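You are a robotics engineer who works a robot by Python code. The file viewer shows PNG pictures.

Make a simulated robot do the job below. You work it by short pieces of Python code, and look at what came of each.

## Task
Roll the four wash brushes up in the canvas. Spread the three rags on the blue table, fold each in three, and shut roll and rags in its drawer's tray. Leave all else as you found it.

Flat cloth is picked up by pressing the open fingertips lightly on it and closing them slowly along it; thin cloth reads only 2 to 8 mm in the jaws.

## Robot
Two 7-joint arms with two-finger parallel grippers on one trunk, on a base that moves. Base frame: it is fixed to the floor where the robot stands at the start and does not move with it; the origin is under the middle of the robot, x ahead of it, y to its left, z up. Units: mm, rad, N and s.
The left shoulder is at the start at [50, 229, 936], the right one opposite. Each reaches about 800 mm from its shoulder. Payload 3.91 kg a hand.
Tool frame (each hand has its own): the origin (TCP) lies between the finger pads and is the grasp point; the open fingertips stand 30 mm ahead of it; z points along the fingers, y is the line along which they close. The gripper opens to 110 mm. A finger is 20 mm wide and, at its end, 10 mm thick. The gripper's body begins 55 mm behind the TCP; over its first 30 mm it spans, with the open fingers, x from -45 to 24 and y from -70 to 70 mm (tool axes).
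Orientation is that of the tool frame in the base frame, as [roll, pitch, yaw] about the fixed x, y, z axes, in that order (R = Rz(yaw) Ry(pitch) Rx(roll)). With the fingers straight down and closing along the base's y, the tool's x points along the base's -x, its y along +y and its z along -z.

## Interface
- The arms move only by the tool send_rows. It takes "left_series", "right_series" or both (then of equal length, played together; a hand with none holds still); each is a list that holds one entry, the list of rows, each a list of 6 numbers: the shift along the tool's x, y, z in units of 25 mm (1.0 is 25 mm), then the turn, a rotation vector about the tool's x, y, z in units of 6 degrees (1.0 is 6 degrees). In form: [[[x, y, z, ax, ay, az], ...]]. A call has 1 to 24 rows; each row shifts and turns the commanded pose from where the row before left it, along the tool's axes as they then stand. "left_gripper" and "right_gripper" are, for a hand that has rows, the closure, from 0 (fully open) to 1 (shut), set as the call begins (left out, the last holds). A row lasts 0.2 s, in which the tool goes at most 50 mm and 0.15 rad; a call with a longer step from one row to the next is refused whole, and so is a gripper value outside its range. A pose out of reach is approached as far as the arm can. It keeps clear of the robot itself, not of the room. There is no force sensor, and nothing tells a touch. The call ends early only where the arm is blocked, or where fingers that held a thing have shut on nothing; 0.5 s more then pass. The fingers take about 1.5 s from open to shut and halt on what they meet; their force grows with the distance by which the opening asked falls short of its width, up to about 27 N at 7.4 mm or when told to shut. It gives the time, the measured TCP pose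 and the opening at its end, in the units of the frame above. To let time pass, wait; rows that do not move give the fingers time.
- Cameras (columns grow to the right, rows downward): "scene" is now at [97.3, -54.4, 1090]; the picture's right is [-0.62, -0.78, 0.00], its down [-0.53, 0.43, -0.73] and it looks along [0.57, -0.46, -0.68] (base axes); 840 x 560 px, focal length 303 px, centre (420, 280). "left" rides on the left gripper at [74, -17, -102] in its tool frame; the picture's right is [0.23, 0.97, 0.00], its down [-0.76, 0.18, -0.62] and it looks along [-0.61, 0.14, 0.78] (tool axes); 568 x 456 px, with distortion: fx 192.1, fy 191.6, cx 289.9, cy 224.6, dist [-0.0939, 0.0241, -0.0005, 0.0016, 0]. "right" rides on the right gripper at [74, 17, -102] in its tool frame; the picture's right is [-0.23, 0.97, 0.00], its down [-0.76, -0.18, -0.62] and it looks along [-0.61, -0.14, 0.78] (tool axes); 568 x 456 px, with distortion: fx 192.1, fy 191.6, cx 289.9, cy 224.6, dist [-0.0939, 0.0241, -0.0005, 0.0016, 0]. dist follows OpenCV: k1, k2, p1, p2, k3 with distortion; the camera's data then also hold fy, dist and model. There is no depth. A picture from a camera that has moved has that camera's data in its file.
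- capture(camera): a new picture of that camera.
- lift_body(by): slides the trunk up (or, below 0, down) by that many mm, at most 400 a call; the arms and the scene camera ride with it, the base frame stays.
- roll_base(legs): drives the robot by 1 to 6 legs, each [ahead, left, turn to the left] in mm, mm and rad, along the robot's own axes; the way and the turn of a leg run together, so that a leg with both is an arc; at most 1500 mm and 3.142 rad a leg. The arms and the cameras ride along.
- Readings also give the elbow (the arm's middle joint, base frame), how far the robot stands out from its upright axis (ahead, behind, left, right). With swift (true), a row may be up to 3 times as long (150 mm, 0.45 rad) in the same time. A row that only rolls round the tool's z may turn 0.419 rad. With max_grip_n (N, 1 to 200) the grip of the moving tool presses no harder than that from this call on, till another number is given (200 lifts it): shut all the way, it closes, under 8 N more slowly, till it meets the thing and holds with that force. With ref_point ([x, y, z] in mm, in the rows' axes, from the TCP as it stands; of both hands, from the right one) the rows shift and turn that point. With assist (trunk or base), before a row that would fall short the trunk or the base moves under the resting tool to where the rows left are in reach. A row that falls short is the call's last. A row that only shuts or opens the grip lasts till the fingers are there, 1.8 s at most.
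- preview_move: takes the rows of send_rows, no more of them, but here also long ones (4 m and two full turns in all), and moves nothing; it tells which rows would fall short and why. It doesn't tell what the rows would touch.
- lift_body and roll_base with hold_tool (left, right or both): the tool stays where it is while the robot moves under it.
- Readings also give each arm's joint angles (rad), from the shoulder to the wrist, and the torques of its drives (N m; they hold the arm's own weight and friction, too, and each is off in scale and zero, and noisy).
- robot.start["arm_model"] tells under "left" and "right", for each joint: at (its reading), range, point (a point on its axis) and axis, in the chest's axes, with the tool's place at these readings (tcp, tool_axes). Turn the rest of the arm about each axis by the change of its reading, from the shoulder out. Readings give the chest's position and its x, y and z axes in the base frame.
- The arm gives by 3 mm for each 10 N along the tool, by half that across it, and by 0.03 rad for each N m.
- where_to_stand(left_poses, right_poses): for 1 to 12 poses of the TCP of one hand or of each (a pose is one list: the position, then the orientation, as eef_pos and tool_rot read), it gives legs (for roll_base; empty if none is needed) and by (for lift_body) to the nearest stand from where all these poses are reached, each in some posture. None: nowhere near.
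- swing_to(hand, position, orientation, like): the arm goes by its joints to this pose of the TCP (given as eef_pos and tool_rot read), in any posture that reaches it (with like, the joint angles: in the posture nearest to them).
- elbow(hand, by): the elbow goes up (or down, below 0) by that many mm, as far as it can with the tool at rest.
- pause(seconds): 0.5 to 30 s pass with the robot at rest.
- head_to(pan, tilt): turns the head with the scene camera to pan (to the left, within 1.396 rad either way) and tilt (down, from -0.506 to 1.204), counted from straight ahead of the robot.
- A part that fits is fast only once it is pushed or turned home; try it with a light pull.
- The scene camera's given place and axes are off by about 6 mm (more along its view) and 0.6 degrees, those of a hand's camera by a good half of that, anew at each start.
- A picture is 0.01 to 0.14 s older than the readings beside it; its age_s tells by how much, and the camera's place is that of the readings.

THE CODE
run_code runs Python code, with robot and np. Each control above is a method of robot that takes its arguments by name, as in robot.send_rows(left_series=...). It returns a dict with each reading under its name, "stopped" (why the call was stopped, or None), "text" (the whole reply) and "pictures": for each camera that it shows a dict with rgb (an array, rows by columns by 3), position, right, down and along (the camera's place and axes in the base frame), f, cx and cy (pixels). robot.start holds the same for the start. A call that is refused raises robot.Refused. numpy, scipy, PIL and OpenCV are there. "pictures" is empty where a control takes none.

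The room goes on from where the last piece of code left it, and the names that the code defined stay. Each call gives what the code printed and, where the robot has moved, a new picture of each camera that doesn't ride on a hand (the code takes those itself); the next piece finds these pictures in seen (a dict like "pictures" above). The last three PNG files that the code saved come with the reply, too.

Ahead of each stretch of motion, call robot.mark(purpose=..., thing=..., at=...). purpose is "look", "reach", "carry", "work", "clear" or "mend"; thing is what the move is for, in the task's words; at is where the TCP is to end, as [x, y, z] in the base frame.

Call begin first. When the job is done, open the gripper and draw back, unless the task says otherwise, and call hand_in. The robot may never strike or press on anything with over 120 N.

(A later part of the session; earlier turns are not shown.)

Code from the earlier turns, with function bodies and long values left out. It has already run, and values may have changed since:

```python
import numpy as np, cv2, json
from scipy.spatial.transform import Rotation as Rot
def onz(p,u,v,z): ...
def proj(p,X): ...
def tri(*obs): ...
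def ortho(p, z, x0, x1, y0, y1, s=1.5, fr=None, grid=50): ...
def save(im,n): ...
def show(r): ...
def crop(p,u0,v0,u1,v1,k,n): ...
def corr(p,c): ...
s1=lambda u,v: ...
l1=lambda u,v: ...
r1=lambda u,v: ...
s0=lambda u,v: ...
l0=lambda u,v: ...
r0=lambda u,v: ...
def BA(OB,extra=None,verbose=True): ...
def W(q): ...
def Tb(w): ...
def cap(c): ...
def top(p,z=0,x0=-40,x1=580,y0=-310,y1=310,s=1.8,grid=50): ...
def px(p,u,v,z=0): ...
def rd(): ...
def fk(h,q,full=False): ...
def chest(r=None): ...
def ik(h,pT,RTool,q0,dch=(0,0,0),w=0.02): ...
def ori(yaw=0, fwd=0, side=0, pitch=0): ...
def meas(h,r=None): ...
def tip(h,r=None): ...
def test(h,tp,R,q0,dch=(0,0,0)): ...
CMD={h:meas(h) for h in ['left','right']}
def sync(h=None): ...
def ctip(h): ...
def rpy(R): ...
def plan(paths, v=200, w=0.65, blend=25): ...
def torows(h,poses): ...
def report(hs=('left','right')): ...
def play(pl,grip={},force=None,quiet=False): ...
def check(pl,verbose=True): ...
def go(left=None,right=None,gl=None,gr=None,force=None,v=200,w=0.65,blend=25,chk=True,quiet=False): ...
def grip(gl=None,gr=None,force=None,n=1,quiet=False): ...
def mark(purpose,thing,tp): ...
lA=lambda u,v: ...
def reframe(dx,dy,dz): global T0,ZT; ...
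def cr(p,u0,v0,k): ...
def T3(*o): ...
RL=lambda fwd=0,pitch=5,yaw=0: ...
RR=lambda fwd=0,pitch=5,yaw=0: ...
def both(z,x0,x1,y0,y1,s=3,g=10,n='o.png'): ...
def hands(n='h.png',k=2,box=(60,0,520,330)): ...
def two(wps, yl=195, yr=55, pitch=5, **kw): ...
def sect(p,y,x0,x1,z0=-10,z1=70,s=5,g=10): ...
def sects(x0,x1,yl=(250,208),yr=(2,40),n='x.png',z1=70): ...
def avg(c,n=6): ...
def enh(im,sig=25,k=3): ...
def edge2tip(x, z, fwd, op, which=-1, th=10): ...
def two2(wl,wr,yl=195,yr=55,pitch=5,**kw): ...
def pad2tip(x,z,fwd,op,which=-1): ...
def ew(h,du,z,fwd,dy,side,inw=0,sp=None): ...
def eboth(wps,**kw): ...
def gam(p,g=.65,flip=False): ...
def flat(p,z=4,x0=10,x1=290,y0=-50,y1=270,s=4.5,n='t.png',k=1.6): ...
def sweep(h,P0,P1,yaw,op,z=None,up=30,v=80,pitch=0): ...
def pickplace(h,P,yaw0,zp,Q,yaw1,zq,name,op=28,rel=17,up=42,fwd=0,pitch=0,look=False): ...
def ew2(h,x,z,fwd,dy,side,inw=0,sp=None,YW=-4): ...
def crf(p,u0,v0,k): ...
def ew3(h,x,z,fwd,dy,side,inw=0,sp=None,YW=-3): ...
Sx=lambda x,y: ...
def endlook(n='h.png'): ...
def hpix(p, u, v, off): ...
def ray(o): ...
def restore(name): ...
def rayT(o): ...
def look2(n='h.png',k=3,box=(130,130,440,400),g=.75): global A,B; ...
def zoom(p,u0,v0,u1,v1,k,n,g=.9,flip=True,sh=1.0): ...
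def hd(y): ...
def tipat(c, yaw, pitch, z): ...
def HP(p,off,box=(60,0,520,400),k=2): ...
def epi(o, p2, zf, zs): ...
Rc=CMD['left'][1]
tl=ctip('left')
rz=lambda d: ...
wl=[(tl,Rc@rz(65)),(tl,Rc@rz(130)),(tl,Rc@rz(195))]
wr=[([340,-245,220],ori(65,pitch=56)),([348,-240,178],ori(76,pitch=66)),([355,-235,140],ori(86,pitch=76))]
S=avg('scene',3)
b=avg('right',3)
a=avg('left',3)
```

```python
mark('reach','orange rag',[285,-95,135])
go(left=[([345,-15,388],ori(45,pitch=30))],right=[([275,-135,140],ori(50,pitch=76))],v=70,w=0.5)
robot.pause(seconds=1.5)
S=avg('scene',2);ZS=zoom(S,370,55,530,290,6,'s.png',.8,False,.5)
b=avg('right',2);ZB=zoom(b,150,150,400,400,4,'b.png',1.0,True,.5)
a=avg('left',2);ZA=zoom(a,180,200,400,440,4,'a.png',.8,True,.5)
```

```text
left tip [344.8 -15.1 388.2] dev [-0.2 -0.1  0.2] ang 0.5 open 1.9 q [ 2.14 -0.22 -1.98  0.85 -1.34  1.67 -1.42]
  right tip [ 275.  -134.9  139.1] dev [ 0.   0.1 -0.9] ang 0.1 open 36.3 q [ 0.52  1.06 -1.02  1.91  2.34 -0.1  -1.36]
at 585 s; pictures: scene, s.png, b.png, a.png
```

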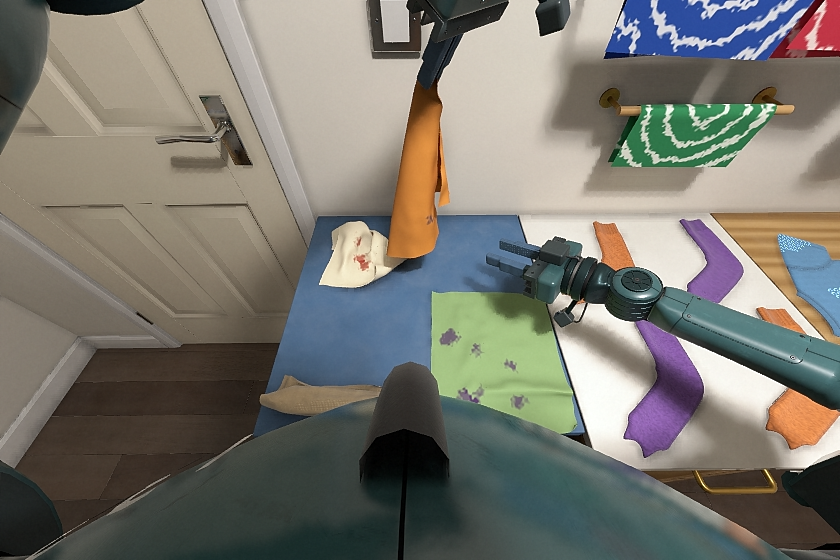

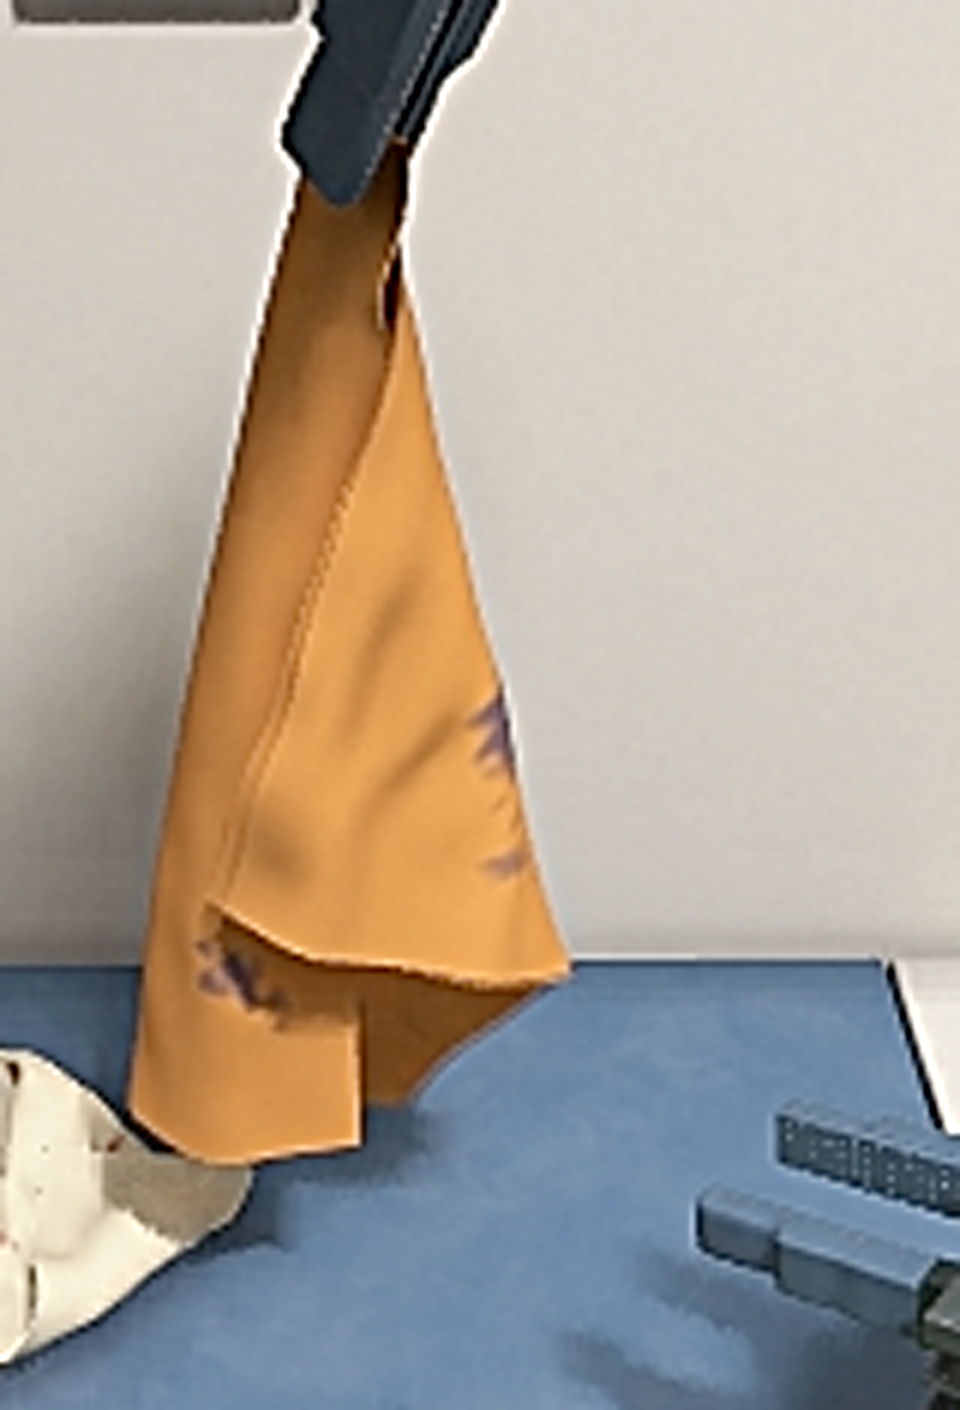

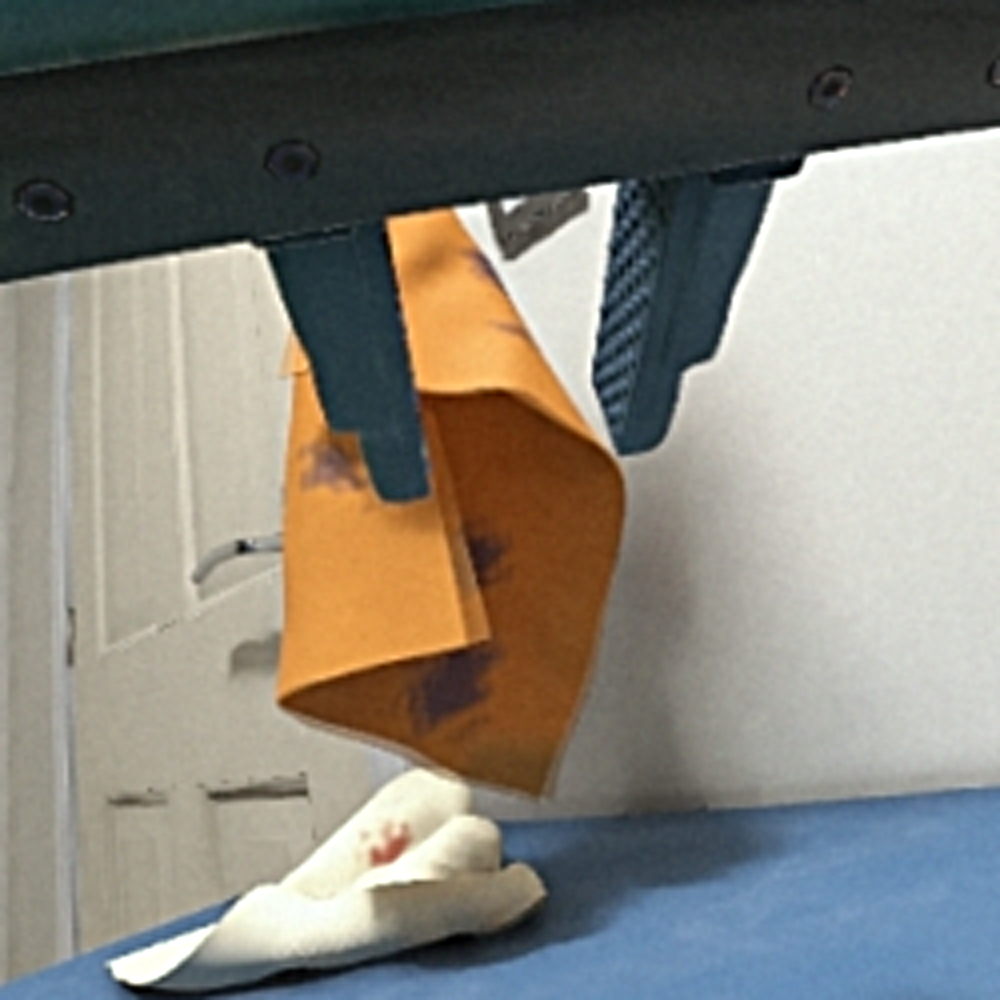

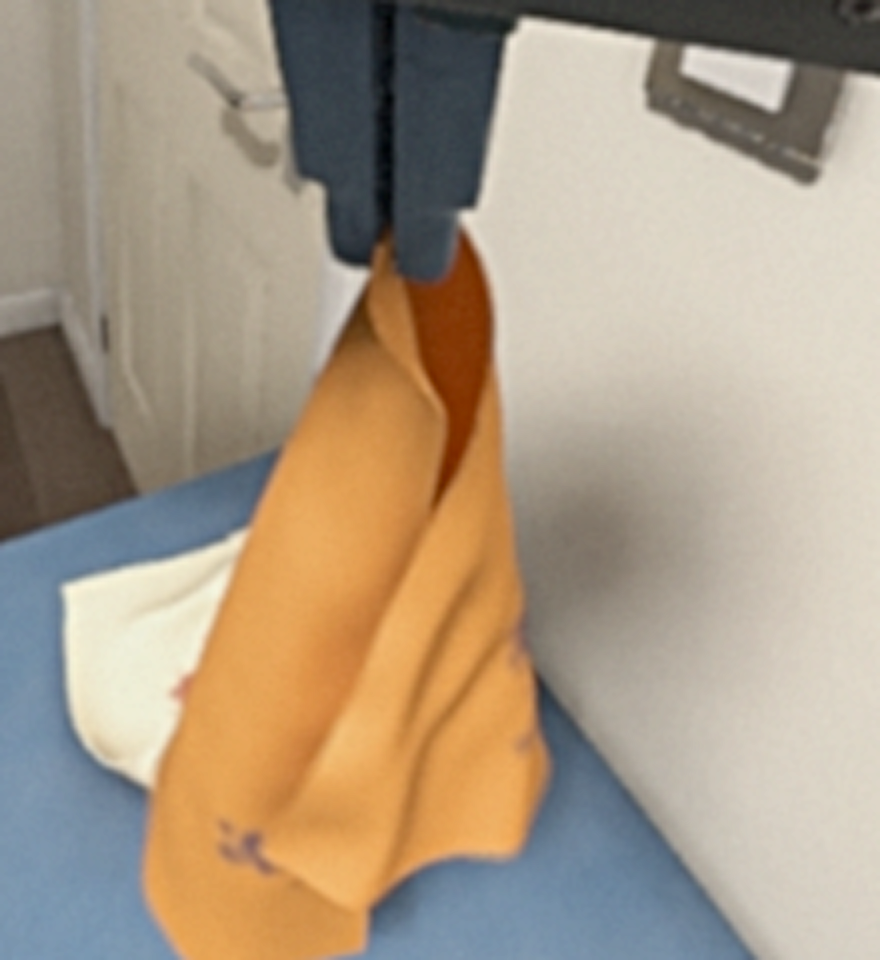

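```python
robot.pause(seconds=2)
S=avg('scene',3);ZS=zoom(S,370,135,530,290,8,'s.png',.8,False,.5)
b=avg('right',3);ZB=zoom(b,190,190,340,370,6,'b.png',1.0,True,.5)
a=avg('left',3);ZA=zoom(a,180,236,400,456,4,'a.png',.8,True,.5)
```

```text
at 589 s; pictures: scene, s.png, b.png, a.png
```

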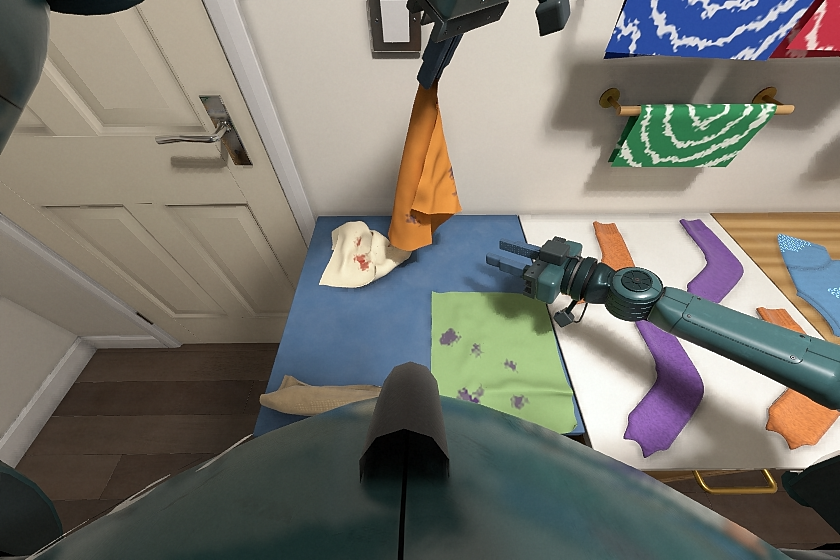

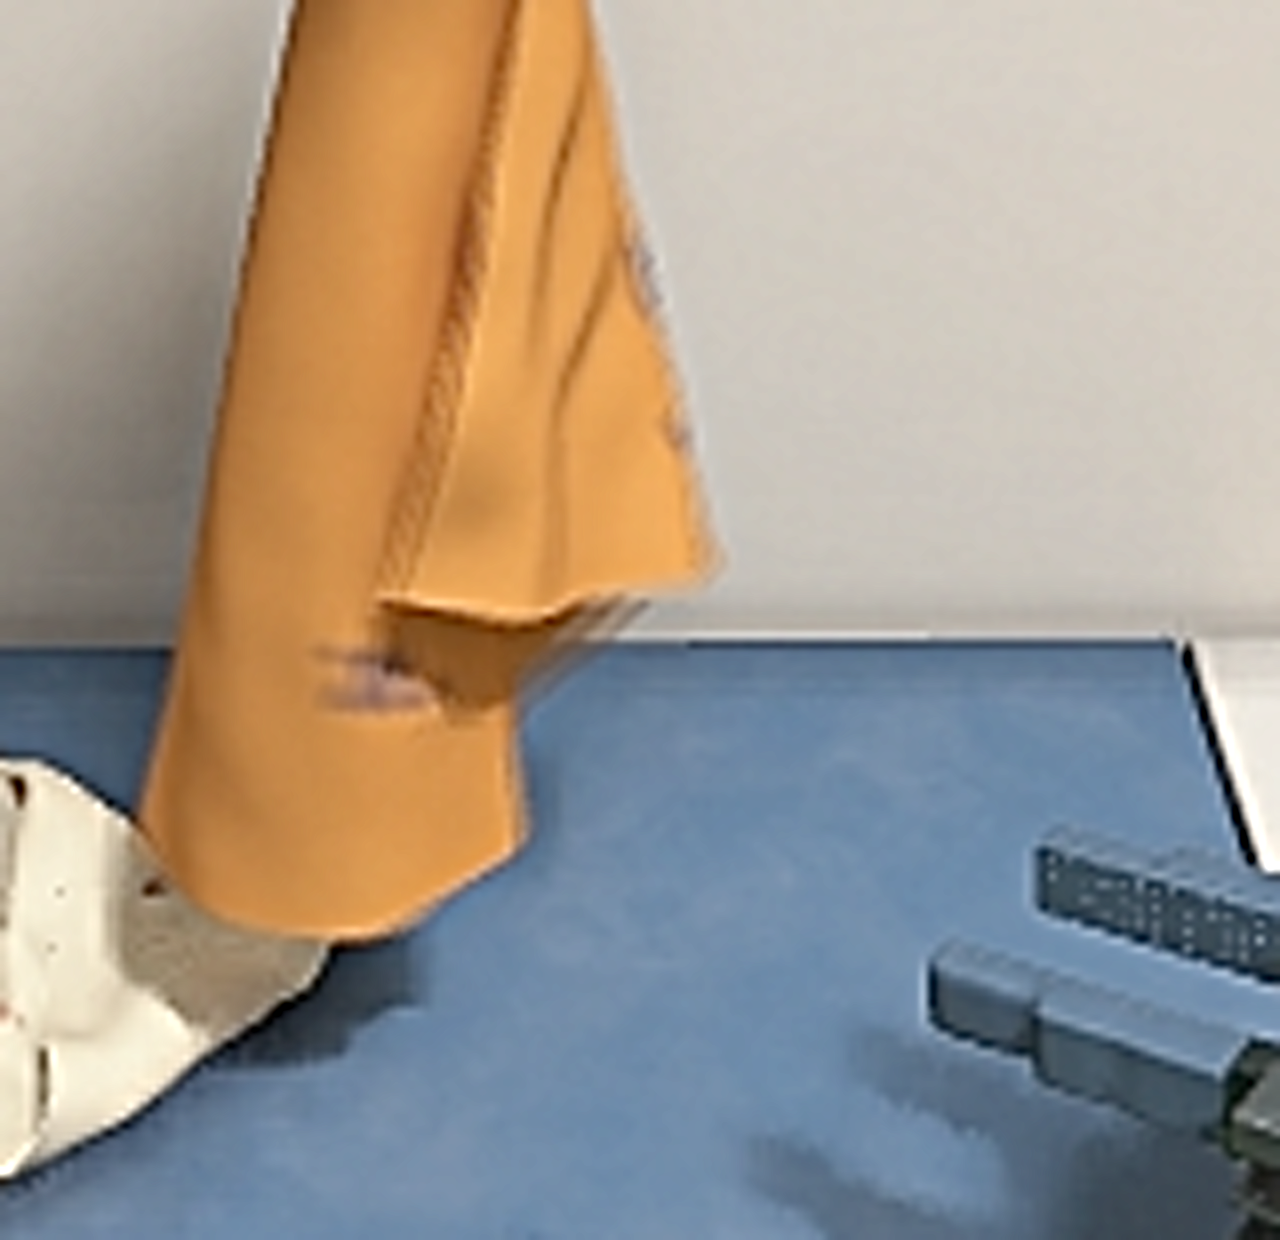

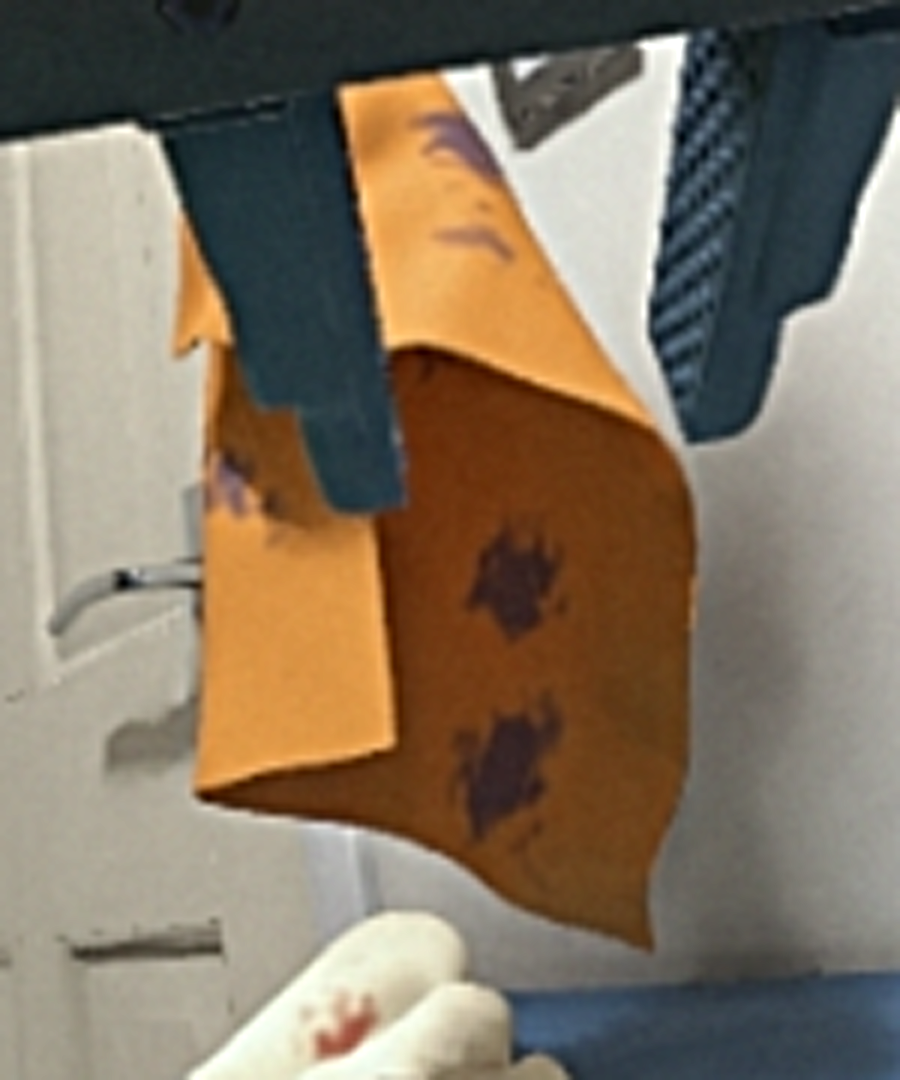

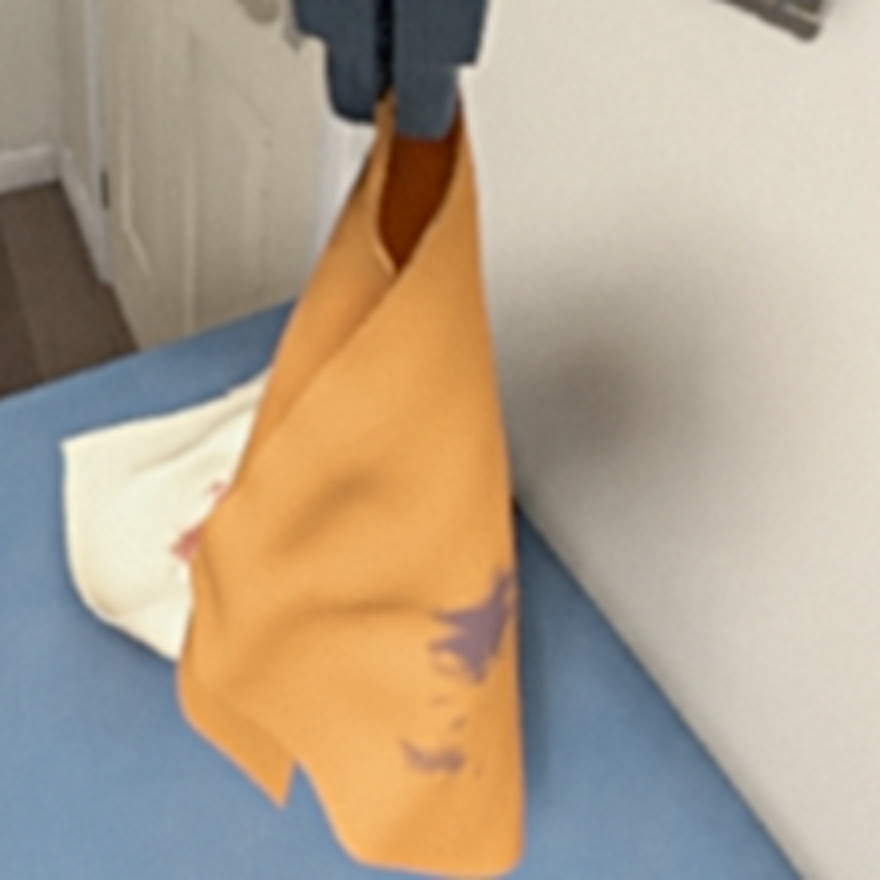

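```python
robot.pause(seconds=12)
def motion(c='right',n=6,box=(190,190,340,370)):
    u0,v0,u1,v1=box;ims=[cap(c)['rgb'][::-1,::-1][v0:v1,u0:u1] for _ in range(n)]
    return ims
ims=motion();save(cv2.resize(np.hstack(ims),None,fx=2,fy=2,interpolation=cv2.INTER_CUBIC),'m.png')
S=avg('scene',3);ZS=zoom(S,370,135,530,290,8,'s.png',.8,False,.5)
b=avg('right',3);ZB=zoom(b,190,190,340,370,6,'b.png',1.0,True,.5)
```

```text
at 601 s; pictures: scene, m.png, s.png, b.png
```

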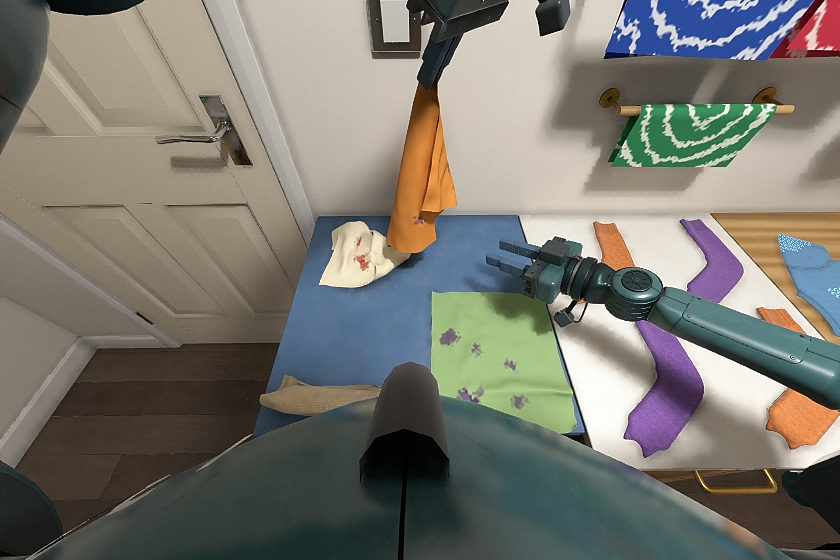

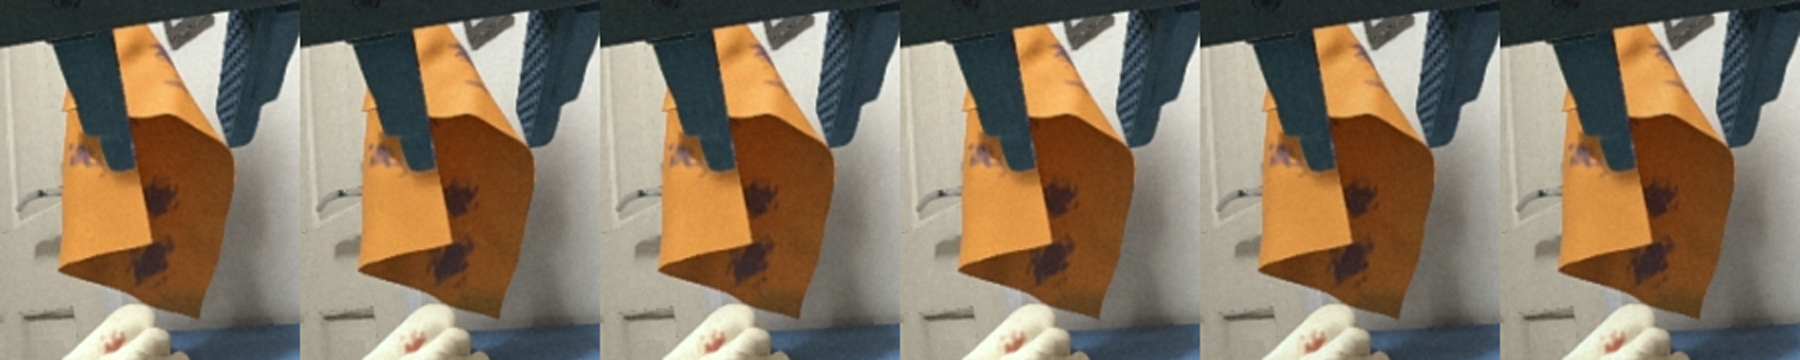

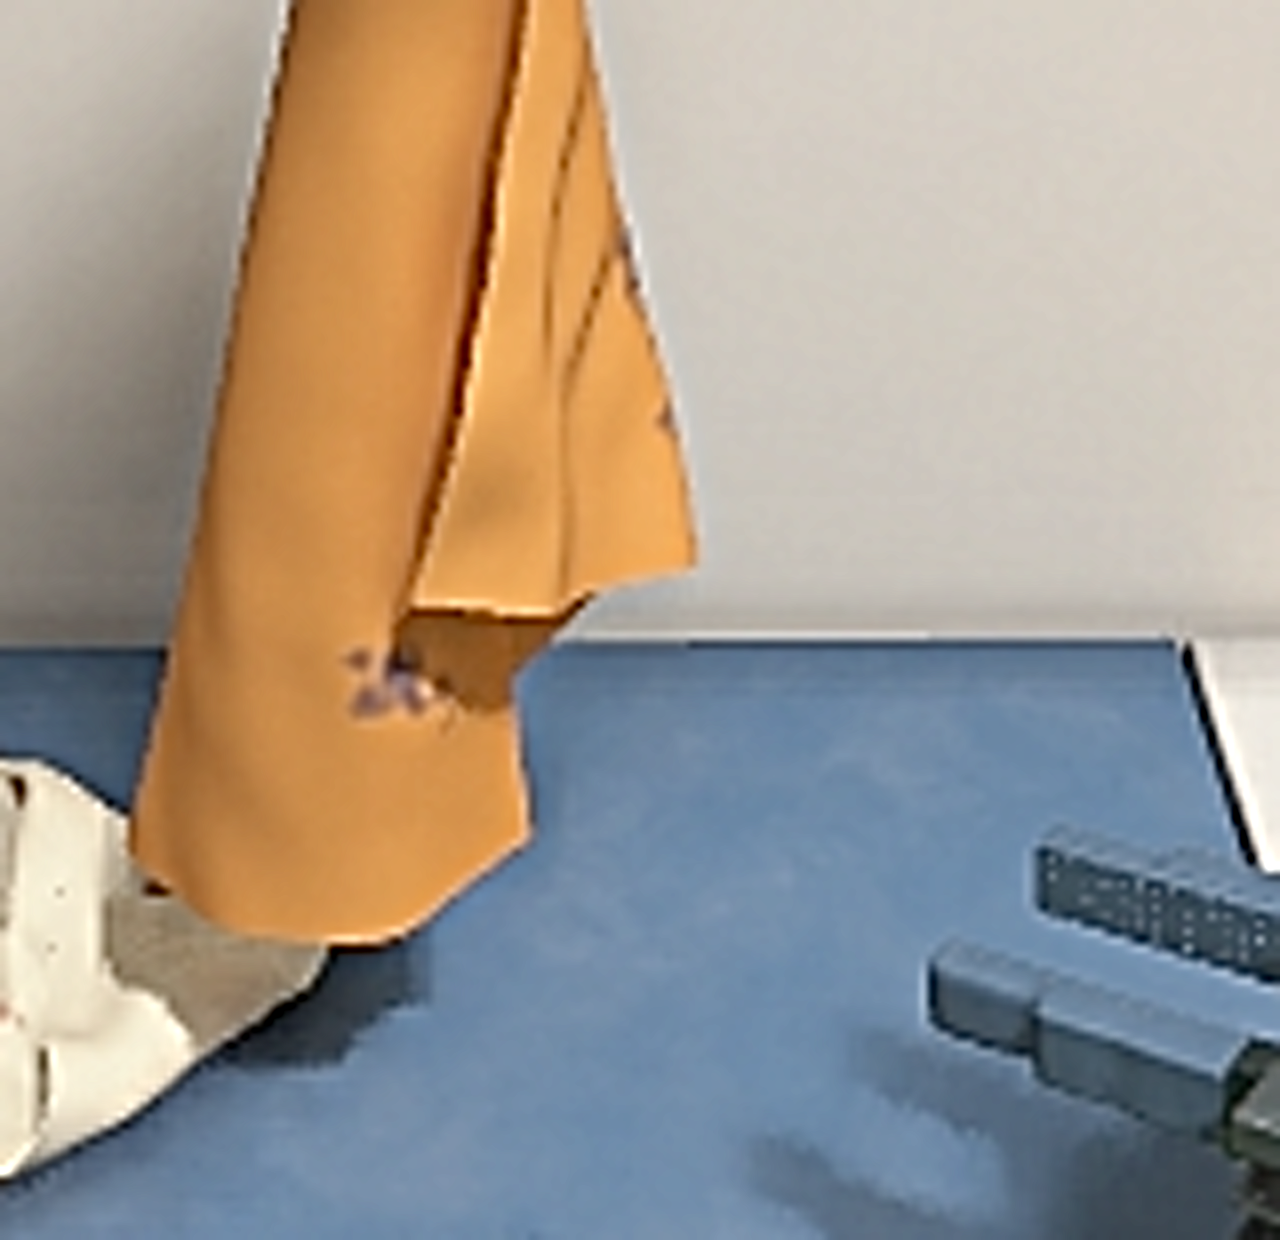

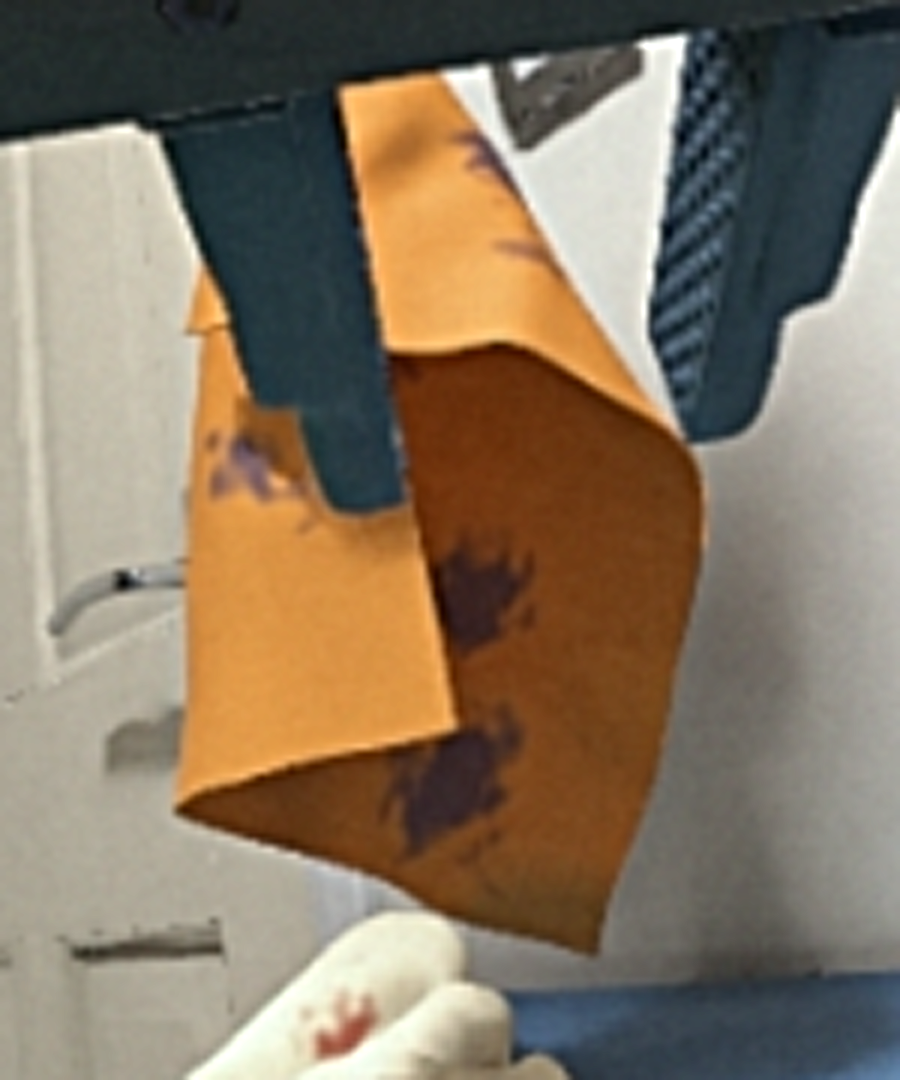

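```python
K2,e_=T3(ZS(530,838),ZB(457,725));print('K2',K2,e_)
print('H',T3(ZS(412,605),ZB(188,333)))
def match(o,zf,poly,zs):
    # find the height at which ray o meets the polyline poly in zoomed picture zf
    p2=zf(0,0)[0];best=None;poly=np.array(poly,float)
    pts=np.vstack([np.linspace(poly[i],poly[i+1],60) for i in range(len(poly)-1)])
    for u,v in pts:
        X,e=T3(o,zf(u,v))
        if best is None or sum(e)<best[1]: best=(X,sum(e))
    return best
hem=[(457,725),(350,750),(260,775),(180,805)]
for uv in [(470,885),(400,935),(330,943),(240,930)]: print('hem',match(ZS(*uv),ZB,hem,0))
for uv in [(520,750),(512,690)]: print('edge',match(ZS(*uv),ZB,[(457,725),(408,490),(390,360)],0))
print('K3',[px(*ZB(597,953),z).round() for z in (30,40,50)])
print('Hhem',T3(ZS(693,567),ZB(690,455)))
```

```text
K2 [336.1 -37.4 105.9] [0.4, 0.4]
H (array([303. ,  -6.6, 206.7]), [0.7, 0.7])
hem (array([320.5, -22. , 105.7]), 0.2)
hem (array([304.5,  -4.3, 104.5]), 0.0)
hem (array([303.2,  12.8, 103.4]), 0.0)
hem (array([308.8,  35. , 102.9]), 0.8)
edge (array([338.1, -34.1, 134.3]), 0.0)
edge (array([339.7, -31.6, 152.2]), 0.2)
K3 [array([471.,  74.,  30.]), array([426.,  28.,  40.]), array([380., -18.,  50.])]
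Hhem (array([385.7, -78.7, 151.7]), [0.1, 0.1])
at 601 s; pictures: none, as the robot has not moved
```

```python
R1=ori(94,pitch=80)
mark('reach','orange rag',[327,-15,121])
go(right=[([328,-85,124],ori(90,pitch=80)),([327,-15,121],R1,80)],gr=50,blend=15,v=120)
b=avg('right',2);ZB=zoom(b,190,190,380,370,5,'b0.png',1.0,True,.5)
grip(gr=0,force=20)
S=avg('scene',2);ZS=zoom(S,370,135,530,290,6,'s.png',.8,False,.5)
b=avg('right',2);ZB=zoom(b,190,190,380,370,5,'b.png',1.0,True,.5)
```

```text
right tip [327.5 -14.6 121. ] dev [0.5 0.4 0. ] ang 0.1 open 50.0 q [ 0.91  0.36 -1.02  0.84  2.4  -1.24 -1.74]
  right tip [327.5 -14.7 120.9] dev [ 0.5  0.3 -0.1] ang 0.2 open 1.9 q [ 0.91  0.36 -1.02  0.84  2.4  -1.24 -1.74]
at 606 s; pictures: scene, b0.png, s.png, b.png
```

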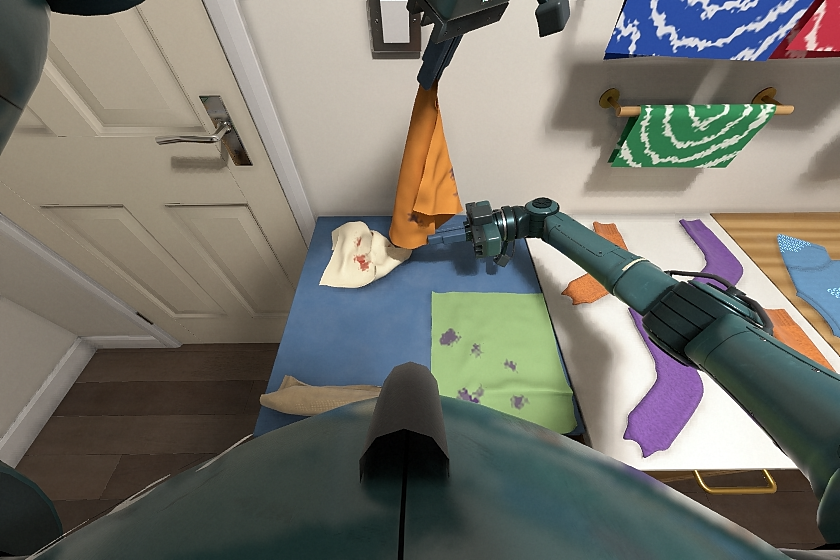

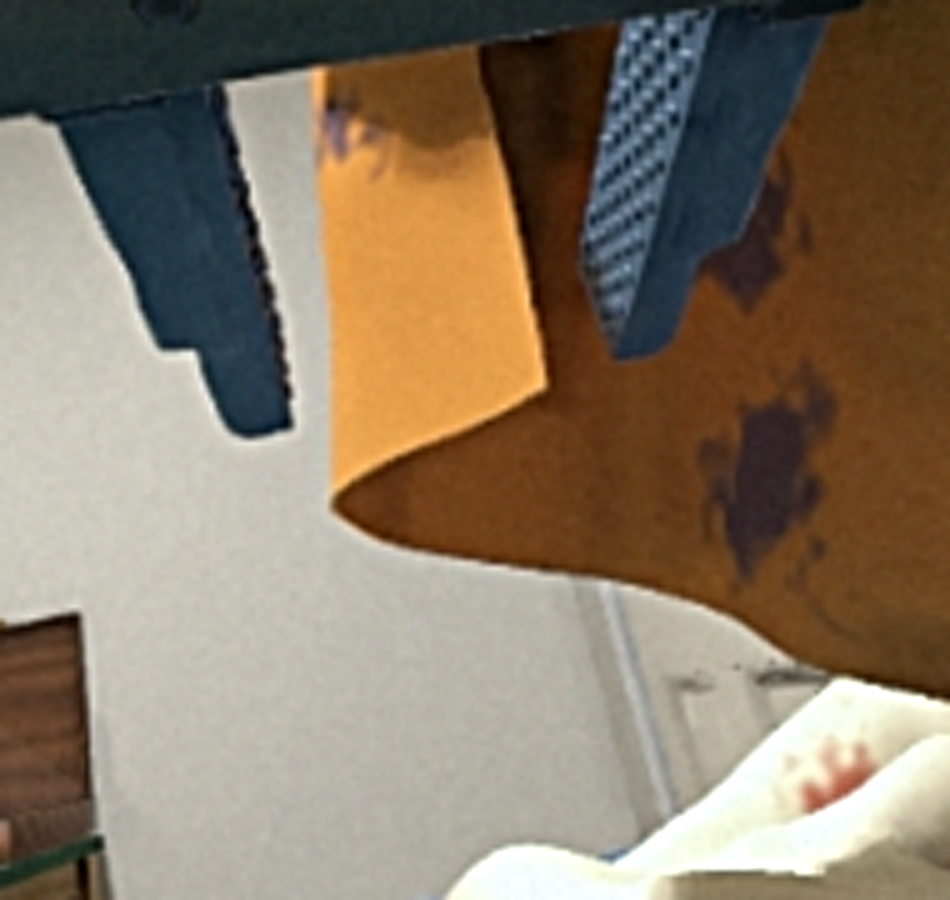

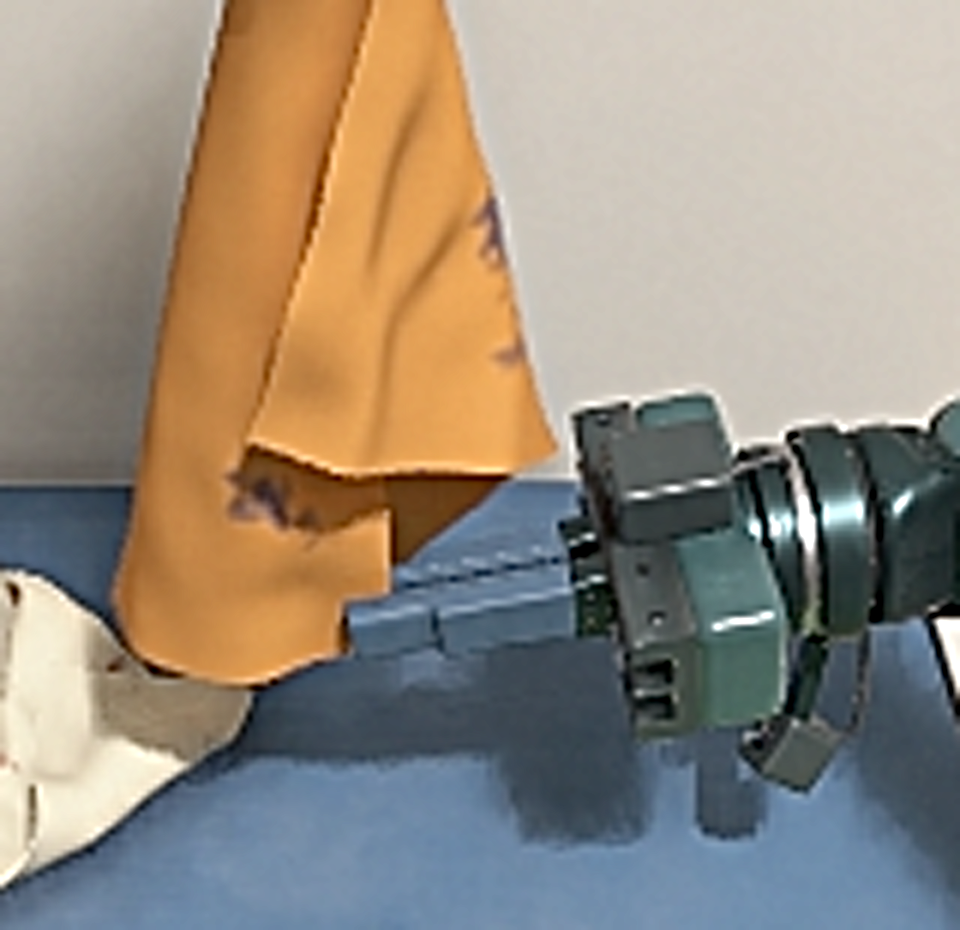

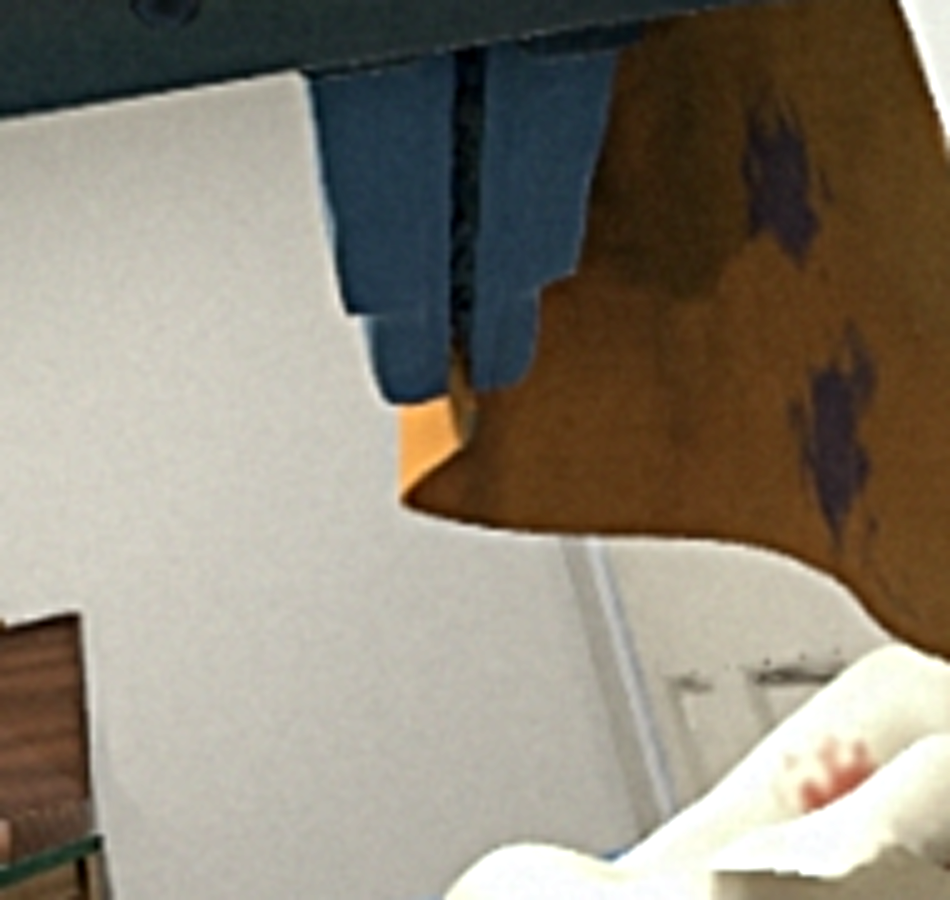

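```python
mark('work','orange rag',[390,-248,270])
wl=[([352,-2,372],ori(70,fwd=20,side=-5)),([390,8,272],ori(90,fwd=28,side=-25))]
wr=[([345,-165,200],ori(90,fwd=10,side=42)),([390,-248,272],ori(90,fwd=28,side=2))]
pl=plan({'left':wl,'right':wr},130,0.6,40);check(pl)
print([round(np.linalg.norm(p[0]+p[1][:,2]*30-q[0]-q[1][:,2]*30)) for p,q in zip(pl['left'],pl['right'])])
go(left=wl,right=wr,v=130,w=0.6,blend=40)
robot.pause(seconds=1)
S=avg('scene',2);ZS=zoom(S,380,100,620,290,6,'s.png',.8,False,.5)
a,b=hands('h.png',2,(60,0,520,400))
```

```text
check left rows 13 worst 0.0 qend [ 1.92  0.37 -1.96  1.46 -1.48  0.76 -0.33] q4min 0.89
check right rows 13 worst 0.0 qend [ 1.61  0.81 -1.44  1.54  1.29 -1.34 -0.82] q4min 1.00
[254, 244, 236, 232, 230, 229, 229, 226, 225, 227, 233, 243, 256]
  left tip [390.4   8.  271.8] dev [ 0.4  0.  -0.2] ang 0.3 open 1.9 q [ 1.95  0.36 -2.    1.46 -1.46  0.74 -0.34]
  right tip [ 390.5 -247.9  271.1] dev [ 0.5  0.1 -0.9] ang 0.4 open 1.9 q [ 1.62  0.81 -1.46  1.54  1.3  -1.34 -0.81]
at 613 s; pictures: scene, s.png, h.png
```

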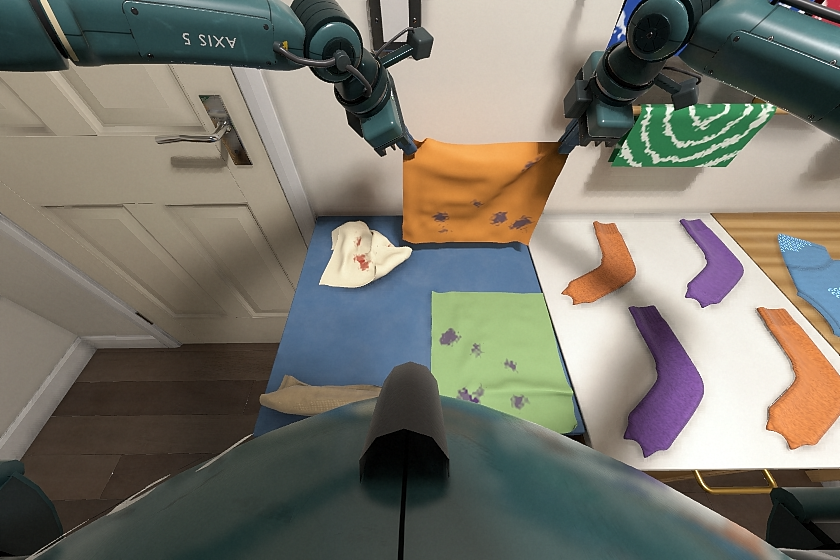

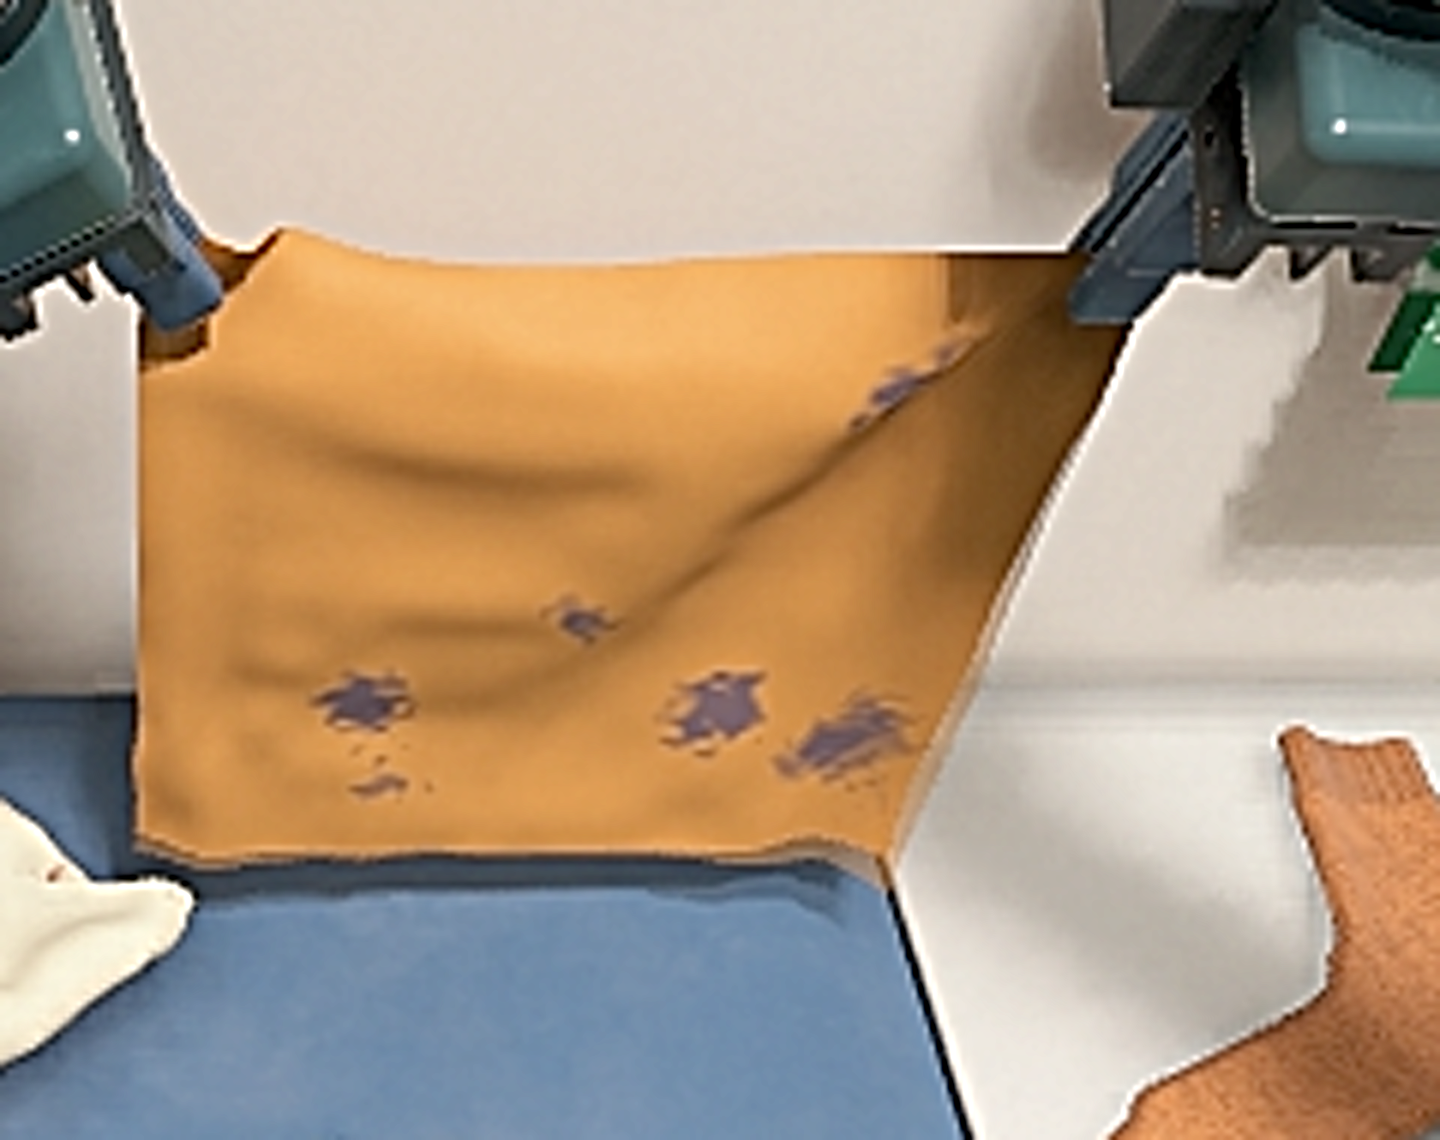

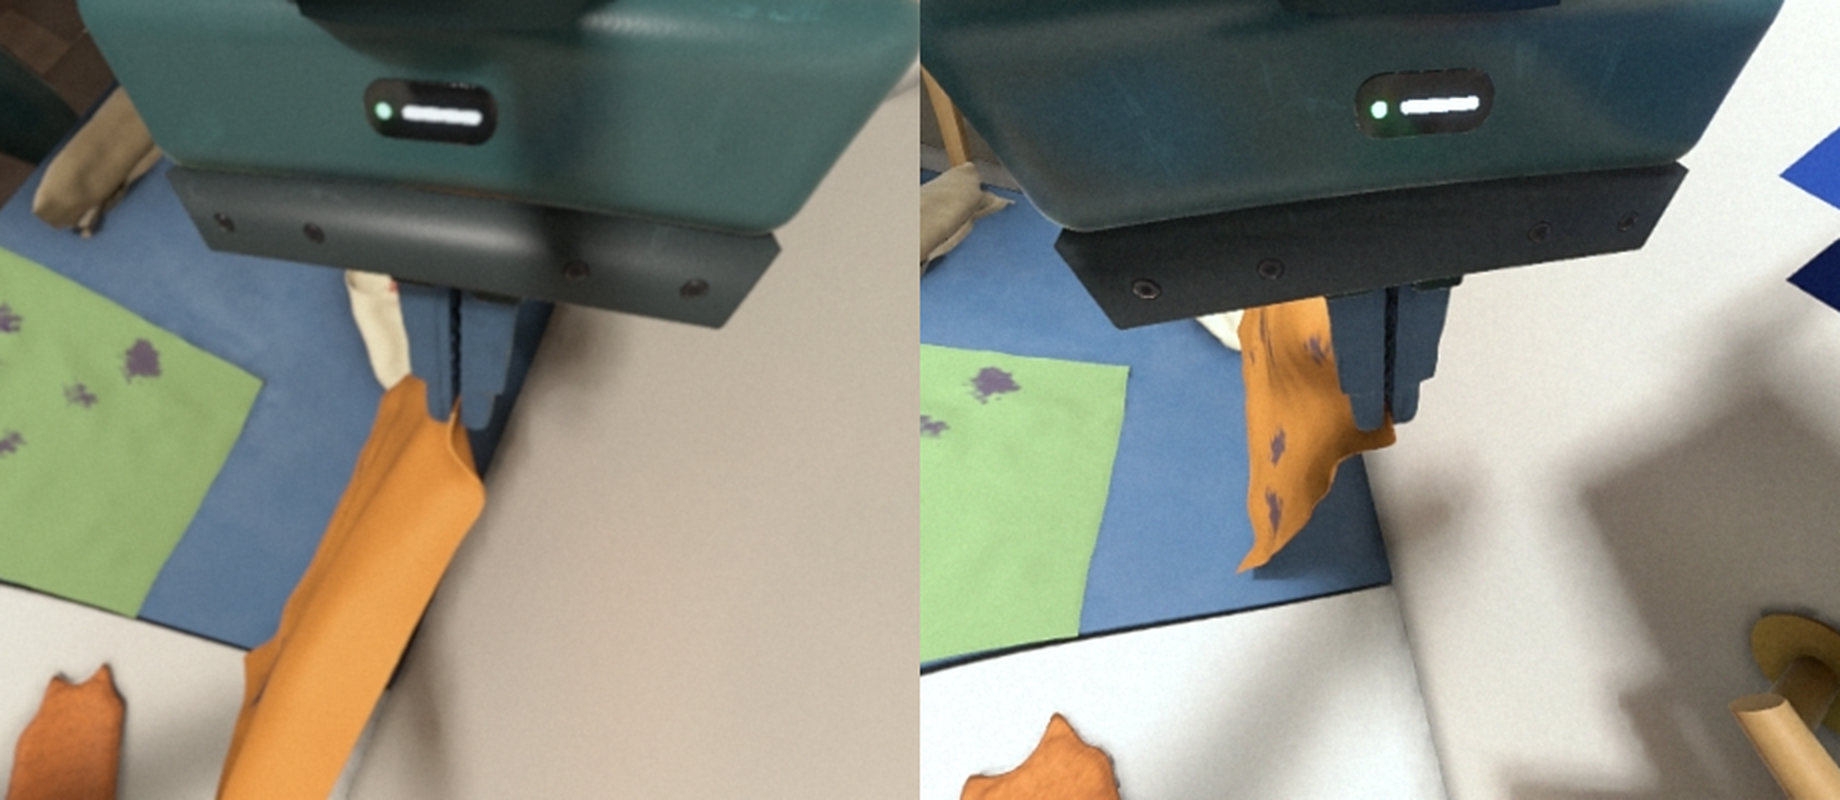

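```python
A=HP(a,0);B=HP(b,920)
print('BR',T3(ZS(885,880),B(1238,572),A(245,653)))
print('BL',[px(*ZS(137,838),z).round() for z in (20,40,60)])
print('rail end',T3((S,621,110),B(1760,706)))
print('rail base',T3((S,609,98),B(1815,660)))
print('blue towel',T3((S,604,58),B(1788,280)),T3((S,604,58),B(1781,175)))
print('table far right',px(*B(1392,582),0),px(S,519,215,0),px(S,317,217,0))
print('hem',T3(ZS(285,230),A(484,492)))
print('green far',px(*B(1128,367),2),px(*B(1079,636),2))
```

```text
BR (array([ 379.1, -249.7,   40.6]), [1.3, 4.6, 3.9])
BL [array([425.,  36.,  20.]), array([405.,  35.,  40.]), array([384.,  33.,  60.])]
rail end (array([ 465. , -366.9,  300. ]), [1.8, 1.8])
rail base (array([ 523.3, -370.2,  297.7]), [2.0, 2.0])
blue towel (array([ 438.7, -285.5,  383.4]), [0.5, 0.5]) (array([ 414.6, -274.2,  393.4]), [2.9, 2.9])
table far right [ 542.73 -270.29    0.  ] [ 535.58 -276.19    0.  ] [533.37 270.04   0.  ]
hem (array([411.2, -20.1, 276.6]), [1.4, 1.4])
green far [281.09 -24.04   2.  ] [ 281.69 -269.58    2.  ]
at 613 s; pictures: none, as the robot has not moved
```

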